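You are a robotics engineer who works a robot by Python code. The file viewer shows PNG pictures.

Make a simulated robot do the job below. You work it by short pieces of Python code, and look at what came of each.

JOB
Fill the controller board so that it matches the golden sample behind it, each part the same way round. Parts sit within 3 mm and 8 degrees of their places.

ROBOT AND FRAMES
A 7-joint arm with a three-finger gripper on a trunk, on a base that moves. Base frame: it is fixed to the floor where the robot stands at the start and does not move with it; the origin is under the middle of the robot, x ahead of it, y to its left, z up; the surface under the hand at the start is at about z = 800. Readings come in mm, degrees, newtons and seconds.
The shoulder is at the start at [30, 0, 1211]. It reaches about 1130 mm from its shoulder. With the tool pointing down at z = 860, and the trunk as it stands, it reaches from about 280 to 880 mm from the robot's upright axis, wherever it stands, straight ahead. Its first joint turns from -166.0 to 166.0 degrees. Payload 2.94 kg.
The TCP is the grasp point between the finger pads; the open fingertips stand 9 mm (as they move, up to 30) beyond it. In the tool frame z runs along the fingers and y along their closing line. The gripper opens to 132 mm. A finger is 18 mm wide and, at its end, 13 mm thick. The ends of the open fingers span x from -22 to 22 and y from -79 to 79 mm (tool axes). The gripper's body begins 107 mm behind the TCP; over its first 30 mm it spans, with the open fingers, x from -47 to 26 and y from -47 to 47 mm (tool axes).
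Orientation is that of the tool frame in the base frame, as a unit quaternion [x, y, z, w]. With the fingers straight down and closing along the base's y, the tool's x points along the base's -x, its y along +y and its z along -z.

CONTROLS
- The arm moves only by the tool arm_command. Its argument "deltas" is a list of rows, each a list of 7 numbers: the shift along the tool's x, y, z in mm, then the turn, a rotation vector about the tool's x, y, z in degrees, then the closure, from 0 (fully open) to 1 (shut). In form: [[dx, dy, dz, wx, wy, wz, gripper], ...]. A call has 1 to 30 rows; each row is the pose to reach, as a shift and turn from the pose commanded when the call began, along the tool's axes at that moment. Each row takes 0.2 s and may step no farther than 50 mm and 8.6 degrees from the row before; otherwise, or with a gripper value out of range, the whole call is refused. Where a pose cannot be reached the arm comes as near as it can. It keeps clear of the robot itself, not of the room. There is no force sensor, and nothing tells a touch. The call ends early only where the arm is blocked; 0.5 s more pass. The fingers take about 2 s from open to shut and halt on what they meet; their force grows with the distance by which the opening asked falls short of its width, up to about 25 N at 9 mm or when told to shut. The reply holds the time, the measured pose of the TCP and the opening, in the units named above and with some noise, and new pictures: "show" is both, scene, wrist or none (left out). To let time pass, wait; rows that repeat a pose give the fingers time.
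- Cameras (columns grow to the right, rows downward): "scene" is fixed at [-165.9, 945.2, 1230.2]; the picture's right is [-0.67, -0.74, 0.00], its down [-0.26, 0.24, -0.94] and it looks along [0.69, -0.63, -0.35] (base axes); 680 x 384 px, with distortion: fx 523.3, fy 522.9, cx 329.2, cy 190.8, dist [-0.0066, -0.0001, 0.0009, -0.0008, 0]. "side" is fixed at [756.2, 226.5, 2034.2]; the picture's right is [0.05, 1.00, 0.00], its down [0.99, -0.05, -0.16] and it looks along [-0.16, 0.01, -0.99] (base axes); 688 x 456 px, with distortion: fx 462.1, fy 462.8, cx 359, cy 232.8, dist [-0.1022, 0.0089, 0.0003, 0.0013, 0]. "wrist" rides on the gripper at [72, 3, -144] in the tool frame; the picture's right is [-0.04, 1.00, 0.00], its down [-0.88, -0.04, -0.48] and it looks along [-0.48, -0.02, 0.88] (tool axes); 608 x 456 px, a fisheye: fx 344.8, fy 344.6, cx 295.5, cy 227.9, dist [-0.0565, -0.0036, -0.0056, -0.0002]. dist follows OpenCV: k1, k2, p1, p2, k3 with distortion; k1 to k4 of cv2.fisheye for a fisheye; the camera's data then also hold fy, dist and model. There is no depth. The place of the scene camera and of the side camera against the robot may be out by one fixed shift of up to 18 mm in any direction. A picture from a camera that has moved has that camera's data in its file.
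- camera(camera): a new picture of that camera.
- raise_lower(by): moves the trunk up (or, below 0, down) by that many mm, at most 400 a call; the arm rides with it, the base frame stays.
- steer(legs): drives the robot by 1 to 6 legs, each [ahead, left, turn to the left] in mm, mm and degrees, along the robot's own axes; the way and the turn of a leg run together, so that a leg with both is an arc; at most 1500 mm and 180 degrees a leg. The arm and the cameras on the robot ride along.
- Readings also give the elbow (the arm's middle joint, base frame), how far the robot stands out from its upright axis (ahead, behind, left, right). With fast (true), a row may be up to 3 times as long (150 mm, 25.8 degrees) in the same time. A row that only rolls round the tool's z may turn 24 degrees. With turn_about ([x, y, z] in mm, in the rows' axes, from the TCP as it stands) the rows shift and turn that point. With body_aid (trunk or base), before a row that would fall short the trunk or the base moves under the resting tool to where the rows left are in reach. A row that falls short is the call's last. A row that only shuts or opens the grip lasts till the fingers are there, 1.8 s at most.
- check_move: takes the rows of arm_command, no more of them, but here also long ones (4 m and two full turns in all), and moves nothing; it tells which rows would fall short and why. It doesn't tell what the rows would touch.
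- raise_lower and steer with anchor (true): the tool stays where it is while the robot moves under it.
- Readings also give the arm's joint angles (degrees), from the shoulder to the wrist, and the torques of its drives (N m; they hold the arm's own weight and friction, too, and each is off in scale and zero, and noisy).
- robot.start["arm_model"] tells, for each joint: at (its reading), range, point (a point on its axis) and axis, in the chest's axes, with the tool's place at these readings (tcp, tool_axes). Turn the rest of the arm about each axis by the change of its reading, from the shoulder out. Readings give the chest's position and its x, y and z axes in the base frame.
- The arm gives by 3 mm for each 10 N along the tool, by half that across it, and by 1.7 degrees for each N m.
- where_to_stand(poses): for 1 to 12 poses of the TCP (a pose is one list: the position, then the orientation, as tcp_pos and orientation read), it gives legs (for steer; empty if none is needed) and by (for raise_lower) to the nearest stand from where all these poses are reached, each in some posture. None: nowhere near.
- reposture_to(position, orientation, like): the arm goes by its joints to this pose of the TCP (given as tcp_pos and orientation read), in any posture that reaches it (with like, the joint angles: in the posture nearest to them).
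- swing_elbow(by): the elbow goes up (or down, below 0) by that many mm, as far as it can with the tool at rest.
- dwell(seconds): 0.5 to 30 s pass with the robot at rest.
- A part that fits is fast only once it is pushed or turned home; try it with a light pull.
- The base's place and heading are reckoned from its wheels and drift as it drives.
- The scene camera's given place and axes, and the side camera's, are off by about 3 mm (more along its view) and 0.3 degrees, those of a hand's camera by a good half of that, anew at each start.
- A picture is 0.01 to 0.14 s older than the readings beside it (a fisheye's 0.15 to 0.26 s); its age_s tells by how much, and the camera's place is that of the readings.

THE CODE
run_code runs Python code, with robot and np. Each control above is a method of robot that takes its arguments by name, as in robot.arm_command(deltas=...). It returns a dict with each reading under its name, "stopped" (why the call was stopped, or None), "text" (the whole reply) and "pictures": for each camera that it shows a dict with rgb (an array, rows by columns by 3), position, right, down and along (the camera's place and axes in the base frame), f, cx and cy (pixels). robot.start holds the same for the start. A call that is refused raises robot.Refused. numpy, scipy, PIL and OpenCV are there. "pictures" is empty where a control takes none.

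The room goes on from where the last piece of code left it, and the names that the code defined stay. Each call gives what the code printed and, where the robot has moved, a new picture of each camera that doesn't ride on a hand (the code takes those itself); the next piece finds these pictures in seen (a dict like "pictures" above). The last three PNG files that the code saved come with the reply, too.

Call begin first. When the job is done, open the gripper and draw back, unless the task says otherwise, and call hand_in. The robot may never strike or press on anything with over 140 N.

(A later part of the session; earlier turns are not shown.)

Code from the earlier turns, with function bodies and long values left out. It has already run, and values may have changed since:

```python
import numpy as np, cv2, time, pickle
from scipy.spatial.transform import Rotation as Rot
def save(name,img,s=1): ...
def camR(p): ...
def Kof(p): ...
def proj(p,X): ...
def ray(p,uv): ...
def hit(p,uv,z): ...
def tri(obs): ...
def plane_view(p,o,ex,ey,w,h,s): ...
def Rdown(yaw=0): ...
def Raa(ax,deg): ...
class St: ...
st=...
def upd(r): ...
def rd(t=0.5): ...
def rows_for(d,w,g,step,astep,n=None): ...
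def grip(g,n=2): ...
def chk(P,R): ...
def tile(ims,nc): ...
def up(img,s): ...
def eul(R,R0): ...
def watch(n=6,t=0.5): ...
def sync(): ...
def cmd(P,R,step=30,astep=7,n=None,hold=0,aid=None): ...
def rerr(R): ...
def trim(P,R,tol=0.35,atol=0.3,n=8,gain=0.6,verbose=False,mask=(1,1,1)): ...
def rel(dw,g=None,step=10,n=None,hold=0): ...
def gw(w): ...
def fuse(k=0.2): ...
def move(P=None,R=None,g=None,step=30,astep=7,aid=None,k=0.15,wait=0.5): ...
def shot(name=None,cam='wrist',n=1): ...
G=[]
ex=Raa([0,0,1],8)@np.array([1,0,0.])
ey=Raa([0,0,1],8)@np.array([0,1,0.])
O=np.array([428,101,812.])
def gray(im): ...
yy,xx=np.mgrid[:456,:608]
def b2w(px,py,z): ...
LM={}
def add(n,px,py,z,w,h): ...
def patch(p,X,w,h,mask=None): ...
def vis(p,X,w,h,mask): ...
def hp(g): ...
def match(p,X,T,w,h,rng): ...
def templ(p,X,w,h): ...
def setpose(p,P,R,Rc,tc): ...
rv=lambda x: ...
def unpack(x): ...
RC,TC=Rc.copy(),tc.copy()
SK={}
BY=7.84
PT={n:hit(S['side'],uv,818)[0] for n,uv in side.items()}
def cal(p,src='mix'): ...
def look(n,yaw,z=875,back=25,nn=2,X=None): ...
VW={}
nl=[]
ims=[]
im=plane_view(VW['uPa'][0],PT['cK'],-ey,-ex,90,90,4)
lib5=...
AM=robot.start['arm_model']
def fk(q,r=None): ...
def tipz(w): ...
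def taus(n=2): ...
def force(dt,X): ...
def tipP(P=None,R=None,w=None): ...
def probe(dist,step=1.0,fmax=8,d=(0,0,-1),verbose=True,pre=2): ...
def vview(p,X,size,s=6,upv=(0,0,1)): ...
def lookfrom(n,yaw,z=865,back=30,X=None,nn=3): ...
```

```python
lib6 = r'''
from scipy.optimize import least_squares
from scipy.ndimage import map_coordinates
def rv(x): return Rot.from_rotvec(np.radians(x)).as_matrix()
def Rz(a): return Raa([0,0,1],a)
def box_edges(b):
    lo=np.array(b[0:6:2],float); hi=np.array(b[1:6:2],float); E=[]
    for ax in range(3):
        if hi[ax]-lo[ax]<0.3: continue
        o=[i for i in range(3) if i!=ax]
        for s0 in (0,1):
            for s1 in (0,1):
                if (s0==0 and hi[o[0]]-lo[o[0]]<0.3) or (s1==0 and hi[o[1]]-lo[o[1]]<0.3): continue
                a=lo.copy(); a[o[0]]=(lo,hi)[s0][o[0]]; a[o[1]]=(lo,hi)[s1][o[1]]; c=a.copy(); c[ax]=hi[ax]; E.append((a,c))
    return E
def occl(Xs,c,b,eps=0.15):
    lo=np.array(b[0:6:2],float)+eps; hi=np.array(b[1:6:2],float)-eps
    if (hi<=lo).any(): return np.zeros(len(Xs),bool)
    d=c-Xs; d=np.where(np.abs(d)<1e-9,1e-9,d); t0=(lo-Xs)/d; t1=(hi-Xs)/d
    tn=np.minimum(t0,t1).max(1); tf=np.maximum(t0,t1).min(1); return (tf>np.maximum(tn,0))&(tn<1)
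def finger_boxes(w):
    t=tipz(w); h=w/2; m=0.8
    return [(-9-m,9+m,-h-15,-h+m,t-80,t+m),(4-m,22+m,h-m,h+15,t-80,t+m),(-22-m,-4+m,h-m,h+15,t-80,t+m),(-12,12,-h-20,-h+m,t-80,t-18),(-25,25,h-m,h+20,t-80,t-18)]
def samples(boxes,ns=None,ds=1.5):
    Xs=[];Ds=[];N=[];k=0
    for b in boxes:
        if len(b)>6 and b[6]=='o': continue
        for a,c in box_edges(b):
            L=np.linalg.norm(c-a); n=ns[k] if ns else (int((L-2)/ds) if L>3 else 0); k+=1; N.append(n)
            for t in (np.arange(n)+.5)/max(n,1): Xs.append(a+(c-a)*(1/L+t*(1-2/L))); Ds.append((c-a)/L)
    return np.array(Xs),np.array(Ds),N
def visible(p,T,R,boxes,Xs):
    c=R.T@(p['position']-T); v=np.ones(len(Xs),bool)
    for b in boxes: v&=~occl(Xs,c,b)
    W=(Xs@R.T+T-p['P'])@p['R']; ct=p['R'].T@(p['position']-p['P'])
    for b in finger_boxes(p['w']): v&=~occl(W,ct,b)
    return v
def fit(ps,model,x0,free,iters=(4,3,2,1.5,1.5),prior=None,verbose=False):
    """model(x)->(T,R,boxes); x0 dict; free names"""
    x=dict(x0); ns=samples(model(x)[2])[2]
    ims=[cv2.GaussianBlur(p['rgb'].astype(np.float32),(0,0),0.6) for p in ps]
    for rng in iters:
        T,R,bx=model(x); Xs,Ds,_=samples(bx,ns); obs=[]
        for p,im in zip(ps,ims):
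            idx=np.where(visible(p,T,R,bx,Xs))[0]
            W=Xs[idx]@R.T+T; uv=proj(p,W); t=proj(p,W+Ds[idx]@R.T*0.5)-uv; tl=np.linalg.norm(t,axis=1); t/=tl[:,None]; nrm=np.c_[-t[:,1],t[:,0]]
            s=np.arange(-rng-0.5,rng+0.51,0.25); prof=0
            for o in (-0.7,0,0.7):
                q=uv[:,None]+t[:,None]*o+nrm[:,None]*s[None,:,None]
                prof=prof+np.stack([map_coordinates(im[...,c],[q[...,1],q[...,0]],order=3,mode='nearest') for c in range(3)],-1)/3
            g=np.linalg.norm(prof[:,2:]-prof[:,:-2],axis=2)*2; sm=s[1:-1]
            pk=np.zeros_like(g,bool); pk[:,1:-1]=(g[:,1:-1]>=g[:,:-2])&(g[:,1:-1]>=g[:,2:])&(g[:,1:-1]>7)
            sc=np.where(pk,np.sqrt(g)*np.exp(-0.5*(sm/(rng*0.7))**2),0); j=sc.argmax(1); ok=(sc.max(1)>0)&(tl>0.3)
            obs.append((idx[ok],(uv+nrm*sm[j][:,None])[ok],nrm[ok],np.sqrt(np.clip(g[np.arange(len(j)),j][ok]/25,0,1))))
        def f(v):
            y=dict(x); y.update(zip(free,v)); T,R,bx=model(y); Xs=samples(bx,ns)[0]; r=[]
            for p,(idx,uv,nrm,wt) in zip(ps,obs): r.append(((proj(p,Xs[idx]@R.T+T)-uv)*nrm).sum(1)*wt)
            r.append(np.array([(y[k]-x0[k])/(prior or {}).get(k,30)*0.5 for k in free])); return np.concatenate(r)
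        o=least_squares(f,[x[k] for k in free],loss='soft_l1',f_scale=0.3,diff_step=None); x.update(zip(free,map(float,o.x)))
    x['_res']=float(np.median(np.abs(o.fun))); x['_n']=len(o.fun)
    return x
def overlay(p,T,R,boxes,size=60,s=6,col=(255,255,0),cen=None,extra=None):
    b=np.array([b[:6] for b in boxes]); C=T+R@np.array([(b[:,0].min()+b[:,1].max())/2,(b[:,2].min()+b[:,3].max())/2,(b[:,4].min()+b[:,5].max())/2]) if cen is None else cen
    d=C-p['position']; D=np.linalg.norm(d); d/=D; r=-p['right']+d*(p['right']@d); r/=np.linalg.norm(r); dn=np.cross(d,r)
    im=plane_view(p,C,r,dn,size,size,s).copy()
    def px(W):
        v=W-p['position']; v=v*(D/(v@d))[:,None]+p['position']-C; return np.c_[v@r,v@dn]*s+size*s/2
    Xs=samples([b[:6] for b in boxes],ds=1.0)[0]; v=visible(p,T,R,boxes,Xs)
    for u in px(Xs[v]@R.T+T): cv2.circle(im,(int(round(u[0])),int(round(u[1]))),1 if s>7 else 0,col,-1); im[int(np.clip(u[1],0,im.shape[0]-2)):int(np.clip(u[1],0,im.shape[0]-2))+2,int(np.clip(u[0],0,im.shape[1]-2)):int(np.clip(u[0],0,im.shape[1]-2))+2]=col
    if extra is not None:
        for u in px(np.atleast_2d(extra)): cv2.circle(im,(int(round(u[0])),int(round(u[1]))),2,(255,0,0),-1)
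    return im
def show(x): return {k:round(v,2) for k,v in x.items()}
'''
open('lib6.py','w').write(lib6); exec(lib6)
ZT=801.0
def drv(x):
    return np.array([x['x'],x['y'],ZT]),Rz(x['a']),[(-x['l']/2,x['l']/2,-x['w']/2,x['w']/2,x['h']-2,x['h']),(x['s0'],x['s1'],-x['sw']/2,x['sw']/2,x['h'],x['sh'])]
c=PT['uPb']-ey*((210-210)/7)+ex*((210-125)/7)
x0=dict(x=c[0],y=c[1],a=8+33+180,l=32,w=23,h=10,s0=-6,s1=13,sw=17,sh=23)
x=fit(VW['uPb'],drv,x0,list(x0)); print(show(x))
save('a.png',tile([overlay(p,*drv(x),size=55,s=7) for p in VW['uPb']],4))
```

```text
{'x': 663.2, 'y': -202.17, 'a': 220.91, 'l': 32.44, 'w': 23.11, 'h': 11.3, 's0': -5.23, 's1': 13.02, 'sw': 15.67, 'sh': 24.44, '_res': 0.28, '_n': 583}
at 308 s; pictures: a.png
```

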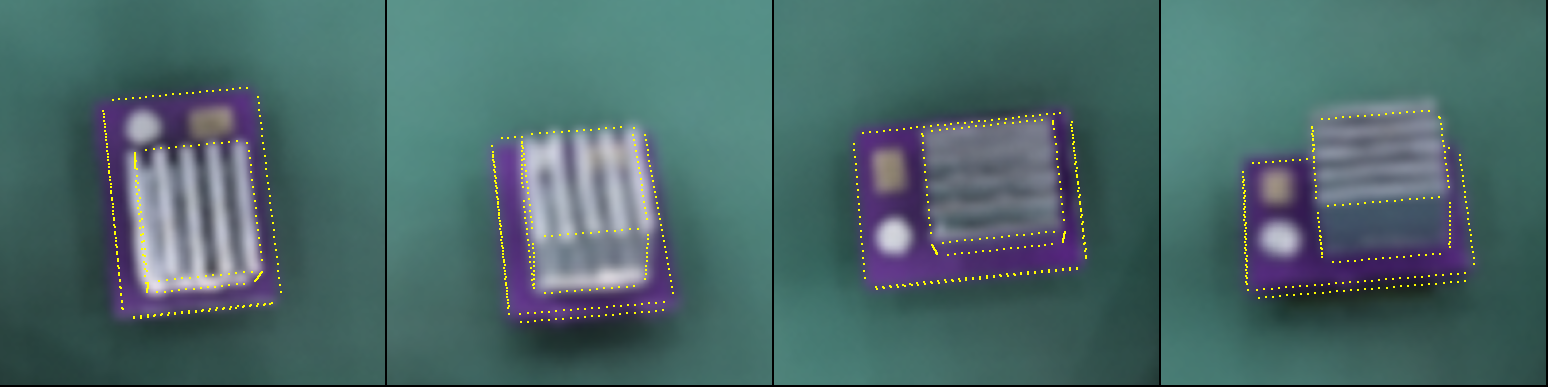

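```python
lib7 = r'''
def cshot(n=2,name=None):
    p=shot(name,n=n); return setpose(p,p['Pc'],p['Rc'],RC,TC)
def yaw_of(R): return np.degrees(np.arctan2(-R[0,1],R[1,1]))
def turn_to(yaw,P=None,z=None):
    """go to a tool-down yaw by the way that keeps the last joint in range"""
    P=st.Pc.copy() if P is None else np.asarray(P,float)
    b=np.array(st.r['robot x, y, heading']); az=np.degrees(np.arctan2(P[1]-b[1],P[0]-b[0]))
    q7=(-(yaw-az)+180)%360-180
    if abs(q7)>169: raise RuntimeError('q7 %.0f'%q7)
    az0=np.degrees(np.arctan2(st.Pc[1]-b[1],st.Pc[0]-b[0])); y0=az0-st.q[6]; y0=yaw_of(st.Rc)+360*round((y0-yaw_of(st.Rc))/360); y1=az-q7
    n=int(np.ceil(max(abs(y1-y0)/100,np.linalg.norm(P-st.Pc)/250,1))); P0=st.Pc.copy()
    r0=np.hypot(*(P0[:2]-b[:2])); r1=np.hypot(*(P[:2]-b[:2]))
    for i in range(1,n+1):
        t=i/n; Q=P0+(P-P0)*t
        r=np.hypot(*(Q[:2]-b[:2])); rm=min(r0,r1,420)
        if r<rm: Q[:2]=b[:2]+(Q[:2]-b[:2])*rm/r
        move(Q,Rdown(y0+(y1-y0)*t),wait=0.5 if i==n else 0,astep=8)
def travel(P,yaw,zs=930):
    if st.Pc[2]<zs-2: move([*st.Pc[:2],zs],wait=0,step=20)
    turn_to(yaw,[P[0],P[1],max(zs,P[2])])
    if P[2]<zs: move(P,Rdown(yaw),step=20)
def upm(boxes): return lambda x:(np.array([x['x'],x['y'],x.get('z',ZT)]),Rz(x['a']),boxes)
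def hand_model(p,T0,R0,boxes):
    """pose in the tool frame: shifts along and turns about the tool axes, round the grip point"""
    def m(x):
        c=np.array([0,0,tipz(p['w'])-5]); dR=rv([x['rx'],x['ry'],x['rz']])
        T=c+dR@(T0-c)+np.array([x['x'],x['y'],x['z']]); return p['P']+p['R']@T,p['R']@dR@R0,boxes
    return m
def inhand(p,T0,R0,boxes,free=('x','y','rz'),prior=None,**kw):
    m=hand_model(p,T0,R0,boxes); x=fit([p],m,dict(x=0,y=0,z=0,rx=0,ry=0,rz=0),list(free),prior=prior,**kw)
    T,R,_=m(x); print('in hand',show(x)); return p['R'].T@(T-p['P']),p['R'].T@R
def hand_overlay(p,Th,Rh,boxes,**kw): return overlay(p,p['P']+p['R']@Th,p['R']@Rh,boxes,**kw)
def fmask(p,extra=()):
    m=mbody.copy(); 
    bs=[(np.zeros(3),np.eye(3),b) for b in finger_boxes(p['w'])]
    h=p['w']/2; t=tipz(p['w'])
    for s,xw in ((-1,13),(1,26)):
        c=np.array([[x,s*y,z] for x in(-xw,xw) for y,z in((h-2,t-75),(h+22,t-75),(18,-110),(45,-110))])
        cv2.fillConvexPoly(m,cv2.convexHull(proj(p,c@p['R'].T+p['P']).astype(np.int32)),0)
    for T,R,b in bs:
        c=np.array([[x,y,z] for x in b[0:2] for y in b[2:4] for z in b[4:6]])
        cv2.fillConvexPoly(m,cv2.convexHull(proj(p,c@p['R'].T+p['P']).astype(np.int32)),0)
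    for T,R,boxes in extra:
        for b in boxes:
            c=np.array([[x,y,z] for x in b[0:2] for y in b[2:4] for z in b[4:6]],float)
            cv2.fillConvexPoly(m,cv2.convexHull(proj(p,c@R.T+T).astype(np.int32)),0)
    return cv2.erode(m,np.ones((3,3),np.uint8),borderValue=0)
def vis2(p,X,w,h,mask):
    c=np.array([X+a*ey*w/2+b*ex*h/2 for a in np.linspace(-1,1,7) for b in np.linspace(-1,1,5)]); uv=proj(p,c)
    if (uv<2).any() or (uv[:,0]>605).any() or (uv[:,1]>453).any(): return False
    return bool(mask[uv[:,1].astype(int),uv[:,0].astype(int)].all())
def locate(p,held=None,rngs=(4,2),verbose=True):
    """the tool pose in the board's (first) frame, from landmarks"""
    q=p; x=np.zeros(6)
    for rng in rngs:
        ex_=[(T,R,b) for T,R,b in PLACED.values()]
        if held is not None: ex_.append((q['P']+q['R']@held[0],q['R']@held[1],held[2]))
        m=fmask(q,ex_); Xs=[];U=[];ns=[]
        for n,l in LM.items():
            if not vis2(q,l['X'],l['w'],l['h'],m): continue
            Y,s=match(q,l['X'],l['T'],l['w'],l['h'],rng)
            if s>0.6: Xs.append(l['X']); U.append(proj(q,Y)[0]); ns.append(n)
        if len(Xs)<4: raise RuntimeError('few landmarks %s'%ns)
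        Xs=np.array(Xs);U=np.array(U)
        def mk(x): return setpose(p,p['P']+x[:3],rv(x[3:])@p['R'],RC,TC)
        def f(x):
            e=(proj(mk(x),Xs)-U).ravel()/0.2; e=np.sign(e)*np.sqrt(2*np.log1p(e*e/2)+1e-12)
            return np.r_[e,x[:3]/3,x[3:]/0.5]
        x=least_squares(f,x,method='lm').x; q=mk(x)
    res=np.linalg.norm(proj(q,Xs)-U,axis=1)
    if verbose: print('locate n=%d res %.2f'%(len(Xs),np.median(res)),x)
    return q
'''
open('lib7.py','w').write(lib7); exec(lib7)
mbody=np.full((456,608),255,np.uint8)
cv2.fillPoly(mbody,[np.array([(0,456),(50,385),(150,378),(430,372),(460,345),(510,350),(530,378),(608,456)],np.int32)],0); mbody[np.hypot(xx-295.5,yy-228)>300]=0
PLACED={}
MOD={'U':[(-16.2,16.2,-11.55,11.55,9,11),(-5.2,13,-8.2,8.2,11,24.5)]}
POSE={'uPb':dict(x=663.2,y=-202.2,a=220.9)}
def gpoint(x,off): return np.array([x['x'],x['y'],x.get('z',ZT)])+Rz(x['a'])@np.array(off,float)
def approach(n,boxes,off,dyaw,wopen,wgrip,hov=32,down=True):
    x=POSE[n]; g=gpoint(x,off); tz=tipz(wgrip)
    st.g=gw(max(wopen,60)); travel(g+[0,0,tz+hov],x['a']+dyaw)
    p=cshot(); x=fit([p],upm(boxes),x,['x','y','a']); print(show(x)); ims=[overlay(p,*upm(boxes)(x))]
    g=gpoint(x,off); st.g=gw(wopen); cmd(g+[0,0,tz+hov*0.6],Rdown(x['a']+dyaw),step=10,hold=4); rd(0.8)
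    p=cshot(); x=fit([p],upm(boxes),x,['x','y','a'],iters=(2,1.5,1.5)); print(show(x),st.w); ims.append(overlay(p,*upm(boxes)(x)))
    POSE[n]=x
    if down:
        g=gpoint(x,off); cmd(g+[0,0,tz+hov*0.6],Rdown(x['a']+dyaw)); cmd(g+[0,0,tz+5],st.Rc,step=6); t0=taus(2); cmd(g+[0,0,tz],st.Rc,step=2.5); F=force(taus(2)-t0,tipP())
        print('down: F',F,'read-cmd',st.P-st.Pc)
        p=cshot(); ims.append(overlay(p,*upm(boxes)(x)))
    return ims
ims=approach('uPb',MOD['U'],(3.9,0,12.8),0,25,16)
save('a.png',tile(ims,3))
```

```text
{'x': 663.65, 'y': -201.98, 'a': 220.84, '_res': 0.36, '_n': 163}
{'x': 663.58, 'y': -202.28, 'a': 221.16, '_res': 0.26, '_n': 117} 24.8
down: F [0.33 0.3  0.3 ] read-cmd [-1.14  0.34  1.03]
at 321 s; pictures: scene, side, a.png
```

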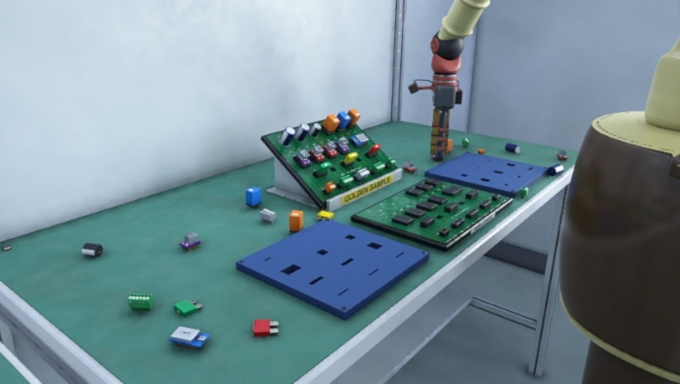

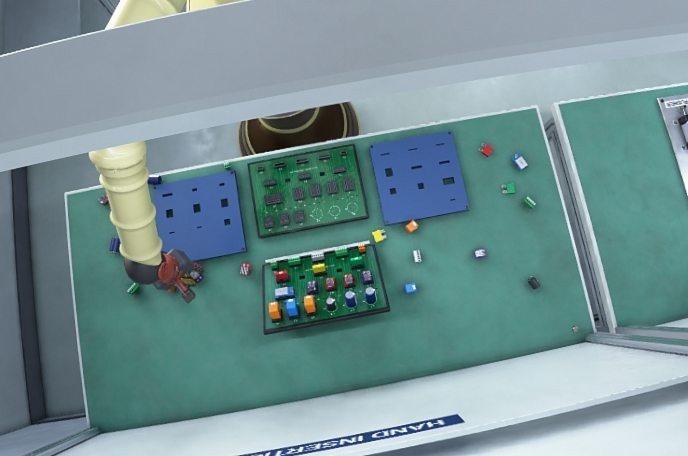

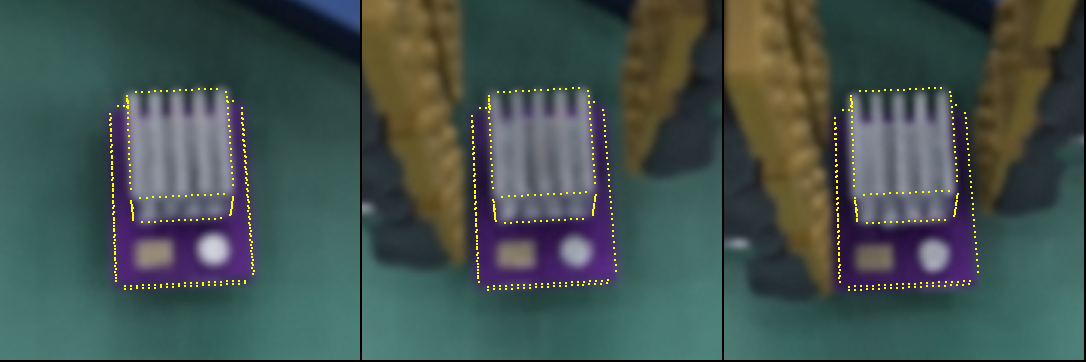

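```python
lib8 = r'''
def grasp(n,boxes,wgrip,lift=30,free=('x','y','rz'),squeeze=11,TR=None):
    if TR is None: T,R,_=upm(boxes)(POSE[n])
    else: T,R=TR
    Th=st.Rc.T@(T-st.Pc); Rh=st.Rc.T@R
    grip(gw(wgrip+1),2); grip(gw(wgrip-squeeze),3); rd(0.5); print('width',st.w)
    p=cshot(); ims=[hand_overlay(p,Th,Rh,boxes)]
    rel([0,0,4],step=2); rel([0,0,lift-4],step=10); rd(0.6); print('width',st.w)
    p=cshot(n=3); Th,Rh=inhand(p,Th,Rh,boxes,free=free,iters=(3,2,1.5,1.5)); ims.append(hand_overlay(p,Th,Rh,boxes))
    st.held=(Th,Rh,boxes); st.name=n; print('Th',Th); st.ph=p
    return ims
def tool_for(T,R):
    Th,Rh,_=st.held; Rt=R@Rh.T; return T-Rt@Th,Rt
def partpose(q):
    Th,Rh,_=st.held; return q['P']+q['R']@Th,q['R']@Rh
def align(T,R,n=3,tol=0.3,rngs=(4,2)):
    """bring the held part to T,R in the board's frame by looking"""
    for i in range(n):
        rd(0.5); p=cshot(); 
        p=setpose(p,st.OR@p['P']+st.OT,st.OR@p['R'],RC,TC)
        q=locate(p,st.held,rngs); Tp,Rp=partpose(q); e=T-Tp; a=np.degrees(Rot.from_matrix(R@Rp.T).as_rotvec())
        print(' part error',e,a)
        if (np.linalg.norm(e[:2])<tol and abs(e[2])<0.8 and np.abs(a).max()<0.4) or i==n-1: break
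        Pt,Rt=tool_for(T,R); dR=st.OR.T@Rt@q['R'].T@st.OR
        cmd(st.Pc+st.OR.T@(Pt-q['P']),dR@st.Rc,step=3)
    return q
'''
open('lib8.py','w').write(lib8); exec(lib8)
st.OR=np.eye(3); st.OT=np.zeros(3)
ims=grasp('uPb',MOD['U'],16)
Th,Rh,_=st.held
T=SK['U4']+[0,0,4]; R=Rz(BY)
Pt,Rt=tool_for(T+[0,0,15],R); travel(Pt,yaw_of(Rt)); cmd(Pt,Rt)
q=align(T+[0,0,15],R,n=2)
Pt,Rt=tool_for(T,R); rel([0,0,-15],step=5)
q=align(T,R)
ims.append(hand_overlay(q,*st.held,extra=[SK['U4']+a*ex*12+b*ey*7.65 for a in(-1,1) for b in (-1,1)]))
save('a.png',tile(ims,3)); save('b.png',q['rgb'][::-1,::-1].copy(),1.5)
```

```text
width 15.8
width 15.8
in hand {'x': 0.3, 'y': 0.08, 'z': 0, 'rx': 0, 'ry': 0, 'rz': -0.37, '_res': 0.26, '_n': 55}
Th [ 4.2   0.06 40.87]
locate n=22 res 0.07 [ 0.48 -0.25 -0.26  0.08  0.06 -0.01]
 part error [-0.44  0.19  0.26] [-0.08 -0.06  0.01]
locate n=22 res 0.07 [-0.16 -0.35 -0.15  0.16  0.12 -0.01]
 part error [ 0.68  0.04 -0.11] [-0.08 -0.06 -0.  ]
locate n=21 res 0.08 [ 0.06 -1.   -1.21  0.16  0.13 -0.02]
 part error [0.47 0.7  0.94] [-0.08 -0.07  0.  ]
locate n=21 res 0.08 [-0.08 -0.98 -0.83 -0.15 -0.07 -0.04]
 part error [-0.01  0.19 -0.36] [0.3  0.2  0.02]
at 340 s; pictures: scene, side, a.png, b.png
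```

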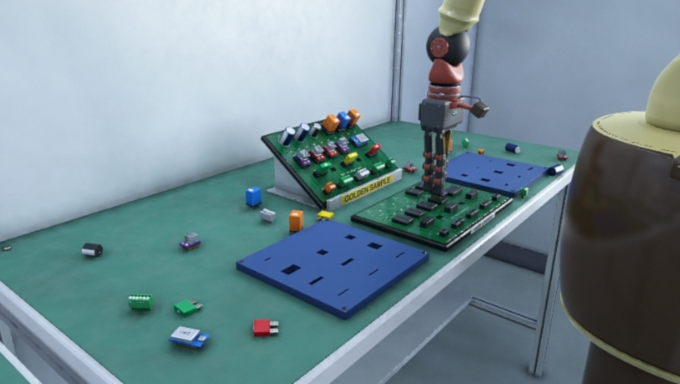

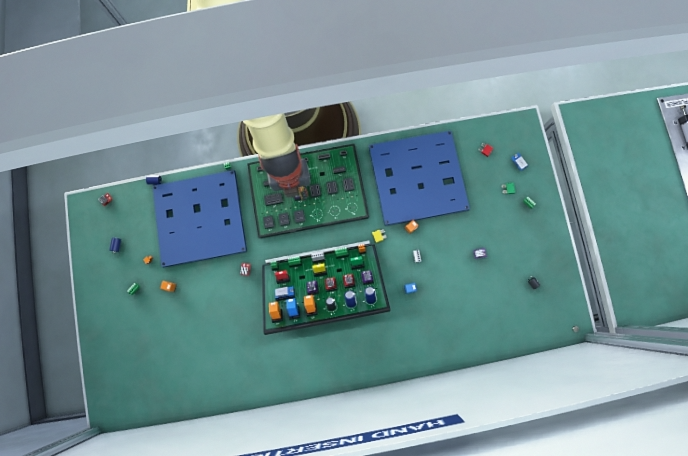

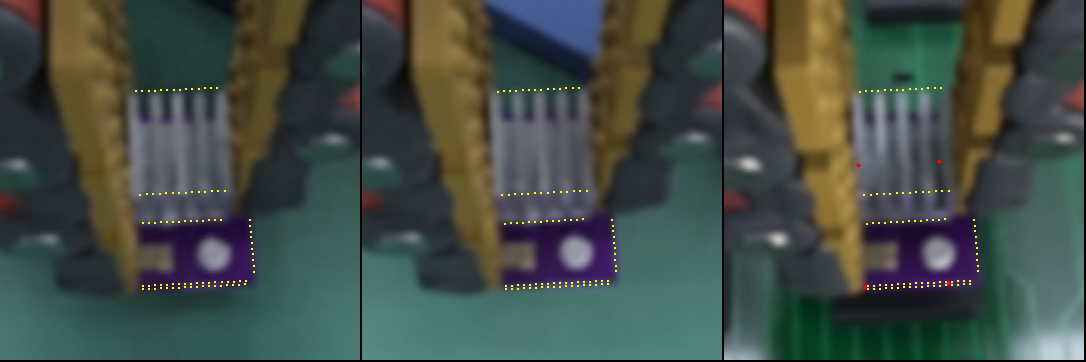

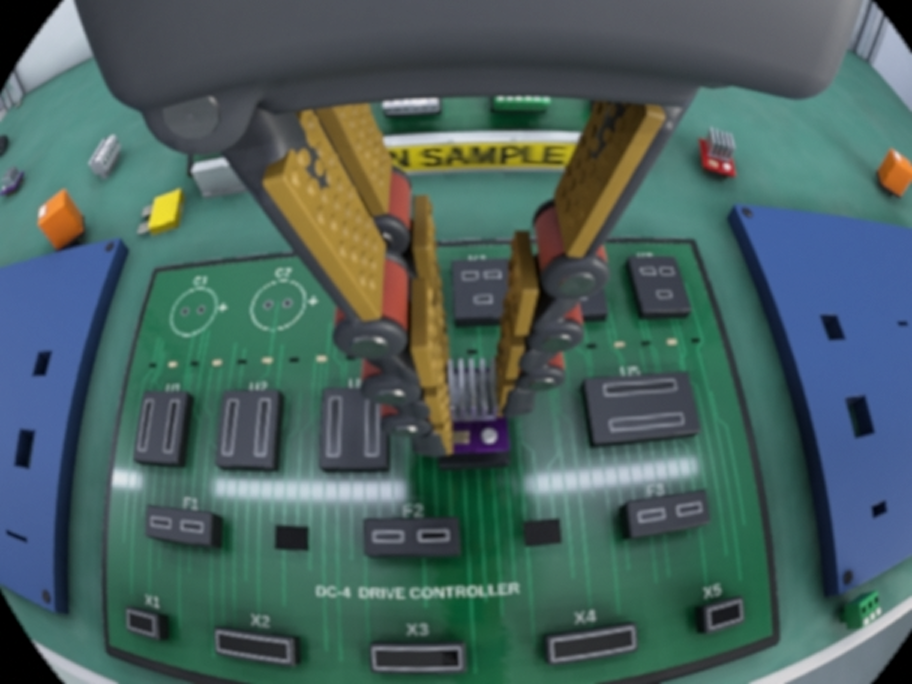

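```python
lib9 = r'''
def vloc(rngs=(4,2),n=1,verbose=False):
    p=shot(n=n); P=0.5*(p['P']+p['Pc']) if np.linalg.norm(p['P']-p['Pc'])<2.5 else p['P']
    p=setpose(p,st.OR@P+st.OT,st.OR@p['R'],RC,TC); return locate(p,st.held,rngs,verbose=verbose)
def uvz(d): return np.array([-d@ey,d@ex,d[2]])
def push(S,dist,step=1.0,fmax=15,base=None,pre=2,d=(0,0,-1),look=True):
    d=np.array(d,float); bs=[]
    for i in range(int(round(dist/step))):
        rel(d*step); t=taus(2)
        if base is None and i<pre: bs.append(t); st.t0=np.mean(bs,0)
        F=force(t-st.t0,tipP()); s=''
        if look:
            q=vloc(); st.qv=q
            if st.held is not None: T,R=partpose(q)
            else: T=tipP(q['P'],q['R'])
            s='vis uvz %s'%uvz(T-S)
        print('cz %.1f lag %.1f'%(st.Pc[2],(st.Pc-st.P)@d),'F',uvz(F).round(1),s,'w',st.w)
        if -F@d>fmax or np.linalg.norm(F)>fmax*1.3+3: break
    return F
'''
open('lib9.py','w').write(lib9); exec(lib9)
F=push(SK['U4'],18,fmax=16)
save('a.png',hand_overlay(st.qv,*st.held,s=8))
```

```text
cz 868.5 lag -0.8 F [0. 0. 0.] vis uvz [-0.01  0.07  2.87] w 15.8
cz 867.5 lag 0.2 F [0.1 0.  0.3] vis uvz [0.01 0.07 2.89] w 15.8
cz 866.5 lag -0.8 F [ 0.8  0.3 -0.3] vis uvz [-0.32 -0.71  1.57] w 15.8
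cz 865.5 lag -1.0 F [ 0.3  0.3 -0.5] vis uvz [-0.45 -0.3   0.68] w 15.8
cz 864.5 lag -1.3 F [ 0.7 -0.2  0.4] vis uvz [-0.23 -0.02 -0.24] w 15.8
cz 863.5 lag 0.3 F [ 0.6 -0.8 -1. ] vis uvz [-0.18 -0.12 -1.99] w 15.8
cz 862.5 lag -0.8 F [1.  2.5 0.9] vis uvz [-0.21 -0.48 -2.58] w 15.8
cz 861.5 lag 0.2 F [1.6 2.5 1. ] vis uvz [-0.21 -0.49 -3.72] w 15.8
cz 860.5 lag 1.1 F [2.4 2.7 0.9] vis uvz [-0.21 -0.49 -3.82] w 15.8
cz 859.5 lag -0.0 F [2.3 2.8 1.5] vis uvz [-0.21 -0.49 -5.28] w 15.8
cz 858.5 lag 1.1 F [2.9 2.7 5.3] vis uvz [-0.03 -0.23 -5.17] w 15.8
cz 857.5 lag 2.0 F [5.4 2.9 6.1] vis uvz [ 0.01 -0.26 -5.18] w 15.8
cz 856.5 lag 3.0 F [ 2.   0.8 10.5] vis uvz [ 0.02 -0.25 -5.22] w 15.8
cz 855.5 lag 4.0 F [ 4.7  1.6 12.3] vis uvz [ 0.02 -0.23 -5.28] w 15.8
cz 854.5 lag 4.9 F [ 2.7 -0.2 15. ] vis uvz [ 0.02 -0.22 -5.33] w 15.8
cz 853.5 lag 5.9 F [ 2.5 -1.  18.4] vis uvz [ 0.03 -0.21 -5.36] w 15.8
at 363 s; pictures: scene, side, a.png
```

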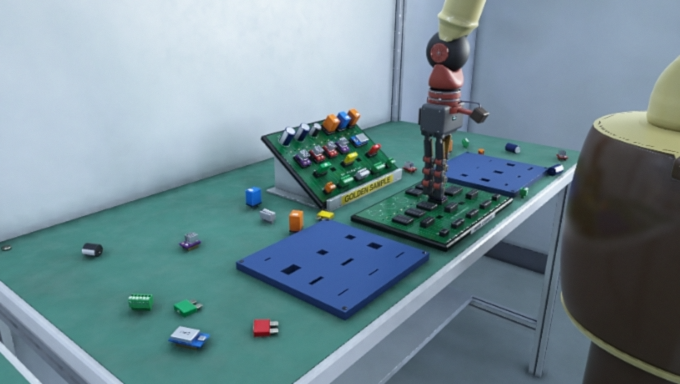

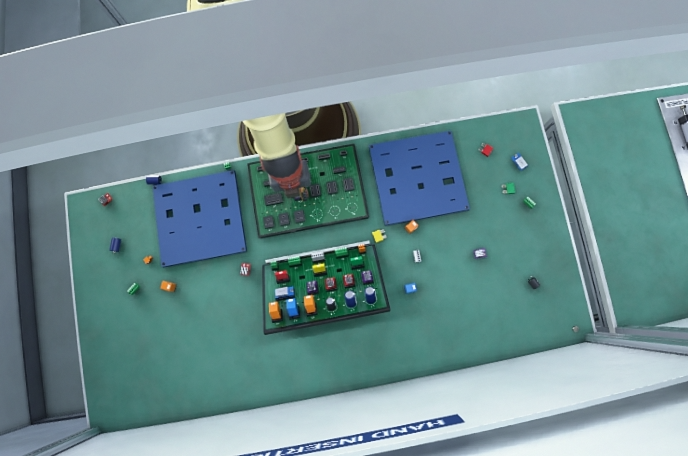

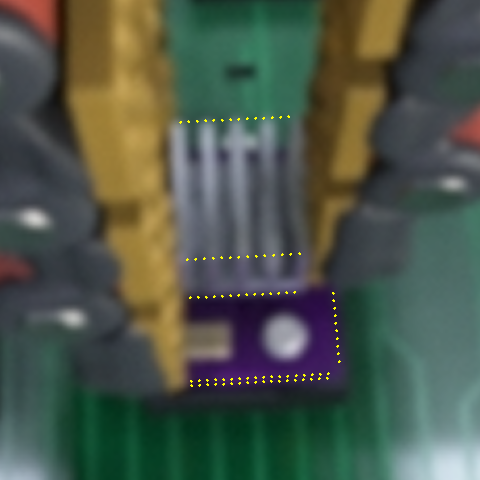

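```python
fl=lambda x,y:(607.25-x/2,455.25-y/2)
Gc=[cal(p) for p in G]
c1,e=tri([(Gc[0],fl(686,444)),(Gc[3],fl(552,680))]); print(c1,e)
c2,e=tri([(Gc[0],fl(702,252)),(Gc[3],fl(563,509))]); print(c2,e)
Rg=Raa(ey,-35)
def togold(p,Rg,tg): return setpose(p,Rg.T@(p['P']-tg),Rg.T@p['R'],RC,TC)
tg=c1-Rg@LM['ch1']['X']
LMall=LM; LM={n:l for n,l in LMall.items() if n[0] in 'cdtl'}
GB=[]
for p in Gc:
    try:
        q=locate(togold(p,Rg,tg),None,(5,3,2)); GB.append(q)
    except Exception as e: print(e)
LM=LMall
res={}
ims=[]
for n in ('U1','U2','U3','U4'):
    ps=[q for q in GB if vis2(q,SK[n]+[0,0,8],30,40,fmask(q))]
    m=lambda x:(np.array([x['x'],x['y'],x['z']]),Rz(BY),[(-16.2,16.2,-11.55,11.55,9,11),(-5.2,13,-8.2,8.2,11,x['sh'])])
    x=fit(ps,m,dict(x=SK[n][0],y=SK[n][1],z=SK[n][2]-7,sh=24.5),['x','y','z','sh']); print(n,len(ps),uvz(m(x)[0]-SK[n]),show(x))
    if n=='U4': ims=[overlay(p,*m(x),size=50,s=6) for p in ps]
save('a.png',tile(ims,5))
```

```text
[667.79 182.35 858.95] [0.51, 0.46]
[731.66 181.59 904.39] [0.71, 0.7]
locate n=11 res 0.13 [ 0.21 -0.36  1.48 -0.01  0.08  0.17]
locate n=11 res 0.11 [ 0.68 -0.49  2.39 -0.06 -0.07  0.05]
locate n=11 res 0.08 [ 1.6  -1.16  1.98  0.09 -0.05  0.06]
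locate n=14 res 0.06 [ 1.56 -0.13  1.95  0.18 -0.01 -0.01]
locate n=12 res 0.08 [ 1.19 -1.86  1.97  0.07  0.09  0.07]
few landmarks ['ch2', 't2', 'lX4']
locate n=6 res 0.07 [-0.16 -1.13  1.59  0.03  0.03 -0.02]
few landmarks ['ch1', 't1', 'lX2']
U1 2 [ 0.46 -0.02 -7.22] {'x': 433.91, 'y': 216.4, 'z': 816.24, 'sh': 25.3, '_res': 0.26, '_n': 304}
U2 3 [-0.7  -0.31 -8.99] {'x': 439.77, 'y': 171.64, 'z': 814.38, 'sh': 25.39, '_res': 0.53, '_n': 419}
U3 5 [  0.01  -0.24 -10.71] {'x': 446.18, 'y': 125.07, 'z': 812.74, 'sh': 27.8, '_res': 0.48, '_n': 665}
U4 5 [ 0.19 -0.02 -8.7 ] {'x': 452.69, 'y': 79.06, 'z': 814.74, 'sh': 25.78, '_res': 0.48, '_n': 749}
at 363 s; pictures: a.png
```

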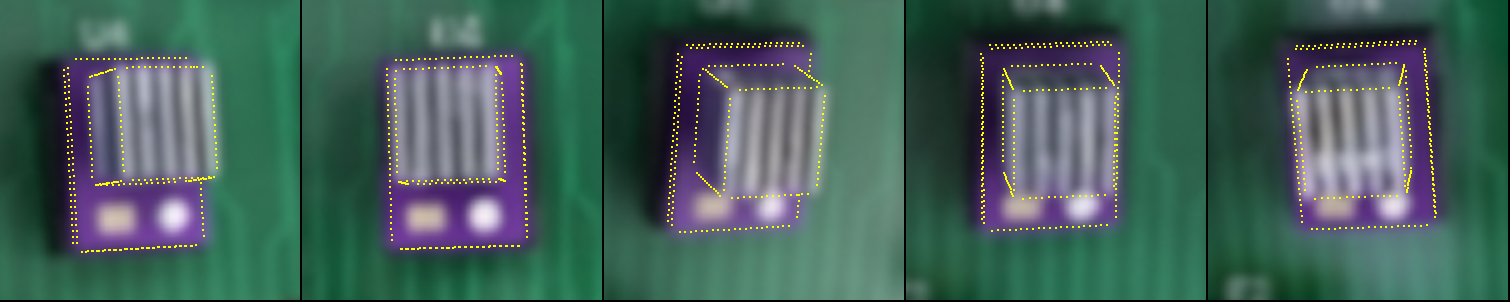

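```python
F=push(SK['U4'],9,fmax=36,base=True)
save('a.png',hand_overlay(st.qv,*st.held,s=8))
```

```text
cz 852.5 lag 6.8 F [ 1.8 -1.4 20.9] vis uvz [ 0.03 -0.21 -5.41] w 15.8
cz 851.5 lag 7.8 F [ 1.5 -2.2 22.9] vis uvz [ 0.03 -0.22 -5.47] w 15.8
cz 850.5 lag 7.2 F [ 2.4 -2.3 25.2] vis uvz [ 0.03 -0.22 -5.55] w 15.8
cz 849.5 lag 8.0 F [ 2.  -3.7 28.5] vis uvz [ 0.03 -0.21 -5.76] w 15.8
cz 848.5 lag 8.8 F [ 1.5 -4.1 30.1] vis uvz [ 0.01 -0.19 -6.01] w 15.8
cz 847.5 lag 9.7 F [ 2.3 -4.1 30.3] vis uvz [ 0.02 -0.2  -6.05] w 15.8
cz 846.5 lag 11.5 F [ 1.9 -5.  32.7] vis uvz [ 0.   -0.18 -6.18] w 15.8
cz 845.5 lag 11.2 F [ 1.9 -5.1 35.3] vis uvz [ 0.01 -0.13 -6.63] w 15.8
cz 844.5 lag 12.0 F [ 3.5 -4.4 35.4] vis uvz [ 0.01 -0.1  -6.92] w 15.8
at 376 s; pictures: scene, side, a.png
```

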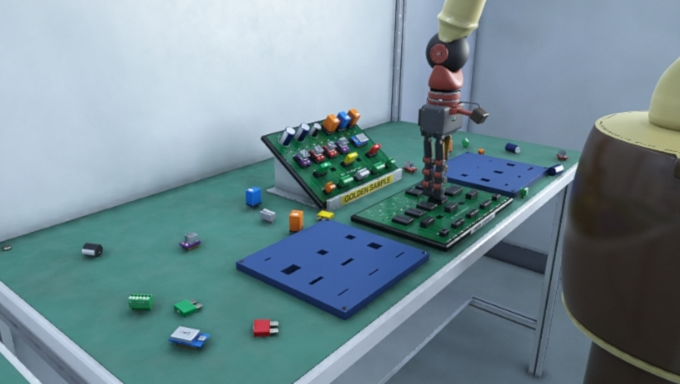

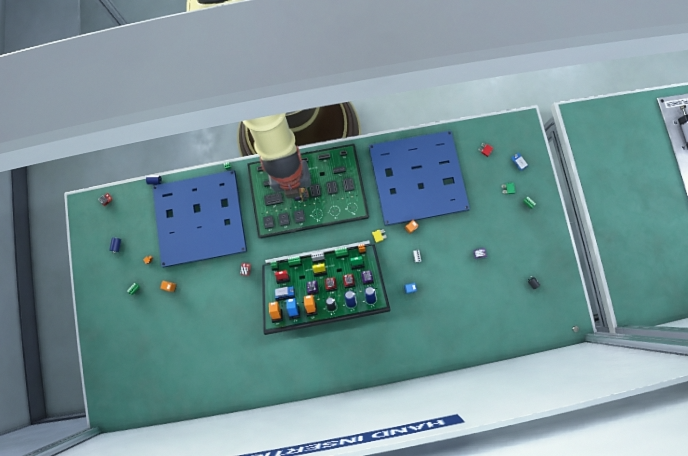

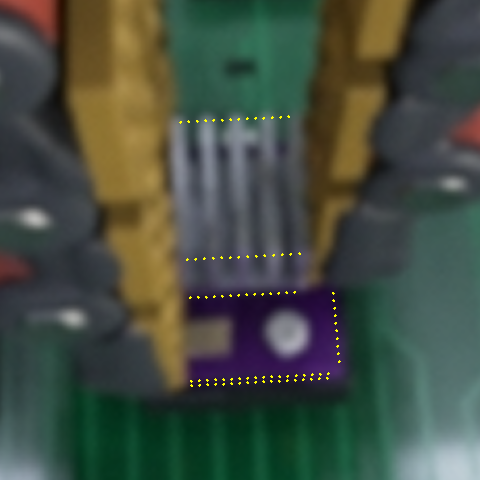

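```python
rel([0,0,10],step=2)
for i in range(7):
    rel([0,0,1]); F=force(taus(2)-st.t0,tipP()); q=vloc(); print('cz %.1f'%st.Pc[2],uvz(F).round(1),uvz(partpose(q)[0]-SK['U4']))
    if F[2]<-7: break
save('a.png',hand_overlay(q,*st.held,s=8))
```

```text
cz 855.5 [3.5 2.  6.3] [ 0.01 -0.13 -6.9 ]
cz 856.5 [2.  1.9 6.4] [ 0.01 -0.14 -6.92]
cz 857.5 [5.  4.6 0.6] [ 0.   -0.14 -6.91]
cz 858.5 [ 7.1  3.6 -0.9] [-0.02 -0.16 -6.91]
cz 859.5 [ 5.8  3.9 -4.4] [-0.01 -0.18 -6.92]
cz 860.5 [ 3.7  1.7 -0.7] [-0.24 -0.38 -4.83]
cz 861.5 [ 2.4  1.5 -0.9] [-0.25 -0.38 -4.75]
at 387 s; pictures: scene, side, a.png
```

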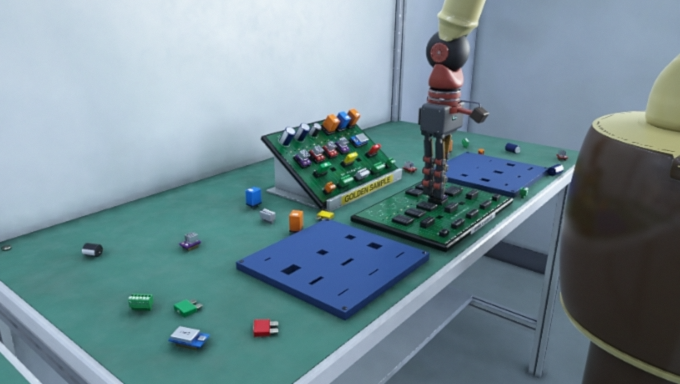

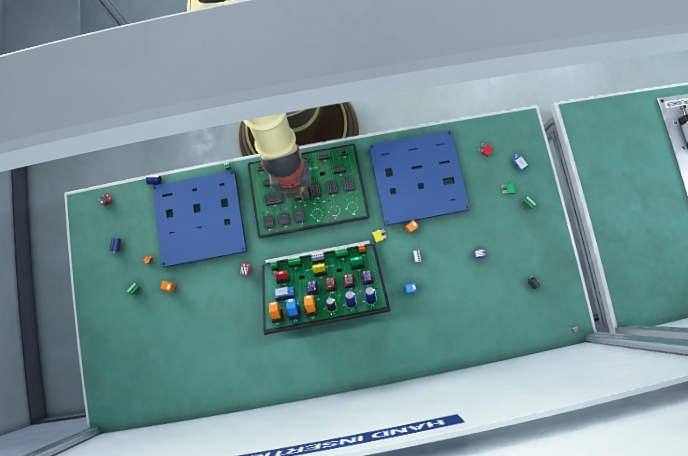

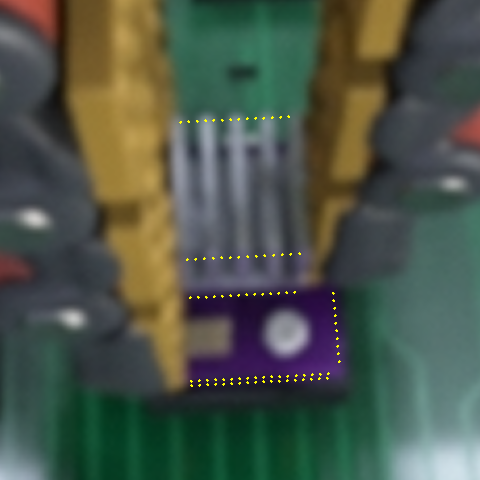

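```python
F=push(SK['U4'],8,fmax=12,base=True)
rel([0,0,4],step=2); grip(gw(26),3); rel([0,0,30],step=10); st.held=None
V=[]
grip(0,2)
for yaw,back in ((8,-70),(8,45),(98,-70),(-82,-70)):
    R=Rdown(yaw); travel([*(SK['U4'][:2]-R[:2,0]*back),880],yaw,zs=880); V.append(locate(cshot(n=3)))
x=fit(V,m,dict(x=SK['U4'][0],y=SK['U4'][1],z=SK['U4'][2]-6,sh=24.5),['x','y','z','sh']); print(uvz(m(x)[0]-SK['U4']),show(x))
save('a.png',tile([overlay(p,*m(x),size=55,s=7) for p in V],4))
```

```text
cz 860.5 lag -0.5 F [1.8 0.  0.5] vis uvz [-0.17 -0.33 -5.33] w 15.8
cz 859.5 lag -0.9 F [2.5 1.3 0.8] vis uvz [-0.2  -0.38 -6.35] w 15.8
cz 858.5 lag 0.3 F [-0.2  2.1  0.1] vis uvz [ 0.09 -0.39 -6.9 ] w 15.8
cz 857.5 lag 1.1 F [-1.4  2.3  1.2] vis uvz [ 0.14 -0.4  -7.18] w 15.8
cz 856.5 lag 1.5 F [-2.1  1.4  4.1] vis uvz [ 0.17 -0.39 -7.31] w 15.8
cz 855.5 lag 2.5 F [-0.3 -0.3  7.3] vis uvz [ 0.12 -0.35 -7.34] w 15.8
cz 854.5 lag 3.5 F [ 0.  -1.5 10.7] vis uvz [ 0.08 -0.28 -7.34] w 15.8
cz 853.5 lag 4.5 F [ 1.7  0.1 12.2] vis uvz [ 0.03 -0.26 -7.33] w 15.8
locate n=21 res 0.17 [-0.33 -0.85 -1.16 -0.07 -0.    0.07]
locate n=20 res 0.12 [ 1.46 -1.61 -0.1  -0.03  0.01  0.04]
locate n=21 res 0.16 [ 0.19 -0.43 -0.05  0.2  -0.14  0.2 ]
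locate n=30 res 0.12 [ 1.29 -0.32 -1.37  0.22  0.14  0.24]
[-0.02 -0.18 -6.85] {'x': 452.5, 'y': 79.25, 'z': 816.59, 'sh': 24.62, '_res': 0.44, '_n': 617}
at 418 s; pictures: scene, side, a.png
```

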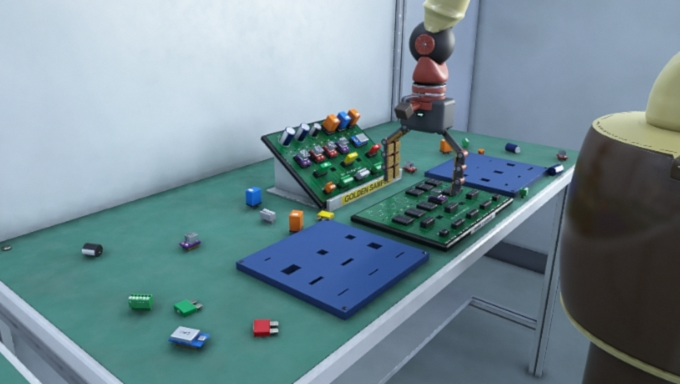

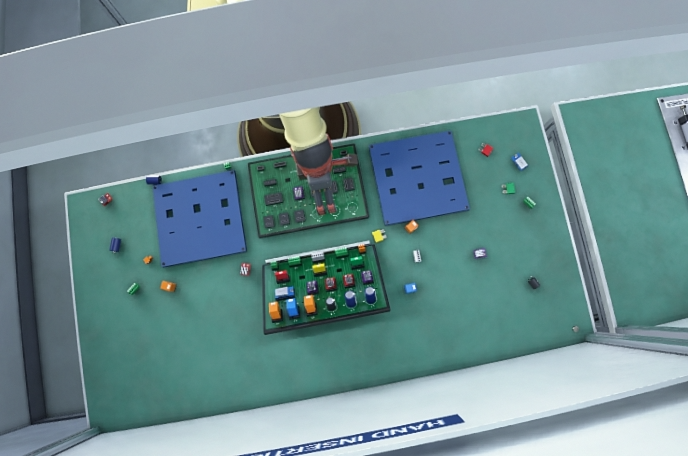

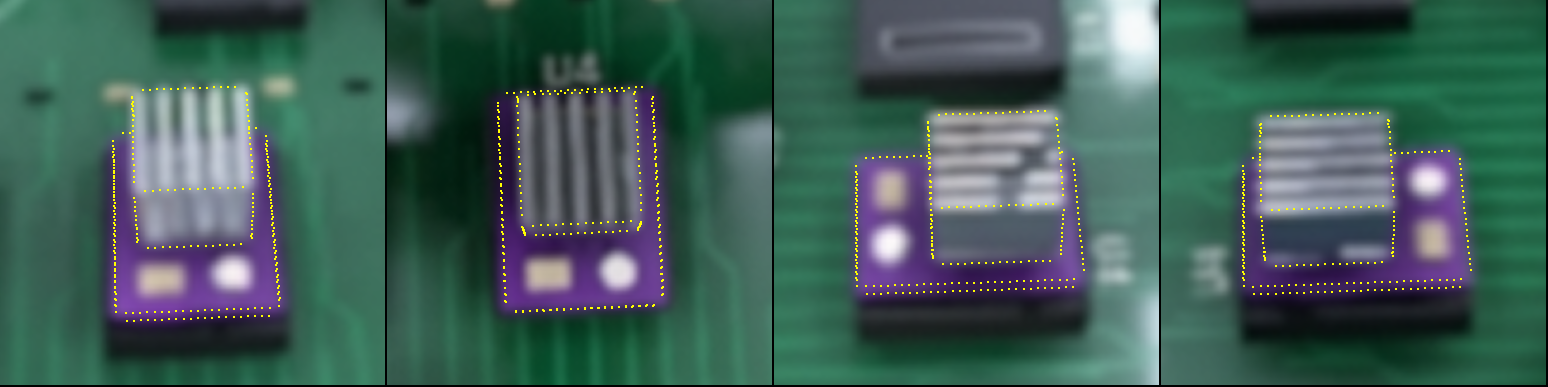

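```python
def blob(p,X,r=4.0,s=8):
    for i in range(3):
        im=plane_view(p,X,-ey,-ex,2*r+2,2*r+2,s).astype(float); g=im[...,1]
        yy,xx=np.mgrid[:g.shape[0],:g.shape[1]]; c=g.shape[0]/2; mm=np.hypot(xx-c,yy-c)<r*s
        th=0.5*(np.percentile(g[mm],15)+np.percentile(g[mm],95)); w=np.clip(g-th,0,None)*mm; w=np.minimum(w,w.max()*0.4)
        X=X-ey*((w*xx).sum()/w.sum()-c)/s-ex*((w*yy).sum()/w.sum()-c)/s
    return proj(p,X)[0]
def feat(ps,X,r=4):
    for it in range(2):
        X,e=tri([(p,blob(p,X,r)) for p in ps])
    return X,e
for nm,off in (('pot',(-11,-5,6)),('tan',(-11,4.5,5))):
    X,e=feat(V,SK['U4']+Rz(BY)@np.array(off)); print('mine',nm,uvz(X-SK['U4']),e)
    for n in ('U2','U3','U4'):
        ps=[GB[0],GB[1],GB[5]]; ps=[q for q in ps if vis2(q,SK[n]+[0,0,5]-ex*11,20,10,fmask(q))]
        if len(ps)>1: X,e=feat(ps,SK[n]+Rz(BY)@np.array(off)); print('gold',n,nm,uvz(X-SK[n]),e)
    X,e=feat([VW['uPb'][i] for i in (0,2,3)],gpoint(dict(x=663.2,y=-202.2,a=220.9),np.array(off)+[0,0,7])); print('table',X,e)
```

```text
mine pot [  5.12 -11.4    5.44] [0.14, 0.08, 0.19, 0.03]
gold U3 pot [  5.1  -11.15   5.72] [0.0, 0.0]
gold U4 pot [  5.01 -11.03   5.65] [0.03, 0.03]
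table [ 667.85 -190.81  815.91] [1.02, 1.14, 0.11]
mine tan [ -5.13 -11.4    4.84] [0.14, 0.14, 0.02, 0.1]
gold U3 tan [ -5.01 -11.12   4.91] [0.05, 0.05]
gold U4 tan [ -5.14 -11.1    4.79] [0.02, 0.03]
table [ 674.6  -198.44  814.96] [1.03, 0.81, 0.28]
at 418 s; pictures: none, as the robot has not moved
```

```python
PLACED['U4']=(SK['U4']+[0,0,-7],Rz(BY),MOD['U'])
grip(gw(16),3); travel(SK['U5']+[0,0,28+5],BY+90,zs=880)
grip(gw(8),3); print(st.w,tipz(st.w))
F=push(SK['U5'],10,fmax=6)
rel([0,0,40],step=20)
POSE['uRb']=dict(x=PT['uRb'][0]+0.5,y=PT['uRb'][1]+0.5,a=8-17)
def seed(n,boxes,du,dv,a,ps=None):
    c=PT[n]-ey*du+ex*dv; x=fit(ps or VW[n],upm(boxes),dict(x=c[0],y=c[1],a=a),['x','y','a'],iters=(6,4,3,2,1.5)); POSE[n]=x; print(n,show(x))
    return overlay((ps or VW[n])[0],*upm(boxes)(x))
ims=[seed('uRb',MOD['U'],0,12,8-17),seed('uRa',MOD['U'],2,9,8-58),seed('uPa',MOD['U'],-1,9,8-90)]
save('a.png',tile(ims,3))
```

```text
8.8 26.965607782622705
cz 854.8 lag 0.2 F [0. 0. 0.] vis uvz [ 1.13 -0.54  3.67] w 8.8
cz 853.8 lag -0.0 F [-0.   0.   0.4] vis uvz [1.83 0.29 2.27] w 8.8
cz 852.8 lag 1.0 F [-0.9  0.2  0.1] vis uvz [1.82 0.3  2.21] w 8.8
cz 851.8 lag 1.0 F [-0.3 -0.   0.6] vis uvz [ 1.05 -0.01  1.71] w 8.8
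cz 850.8 lag 0.6 F [-0.7  0.8  2.2] vis uvz [1.84 0.25 0.97] w 8.7
cz 849.8 lag 1.6 F [ 0.2 -0.5  4.6] vis uvz [1.77 0.31 0.89] w 8.7
cz 848.8 lag 2.6 F [-0.2 -1.6  7.5] vis uvz [1.76 0.29 0.86] w 8.7
uRb {'x': 651.09, 'y': -69.48, 'a': -8.88, '_res': 0.43, '_n': 145}
uRa {'x': 438.54, 'y': -470.36, 'a': -49.61, '_res': 0.33, '_n': 142}
uPa {'x': 635.26, 'y': 559.74, 'a': -82.46, '_res': 0.3, '_n': 143}
at 440 s; pictures: scene, side, a.png
```

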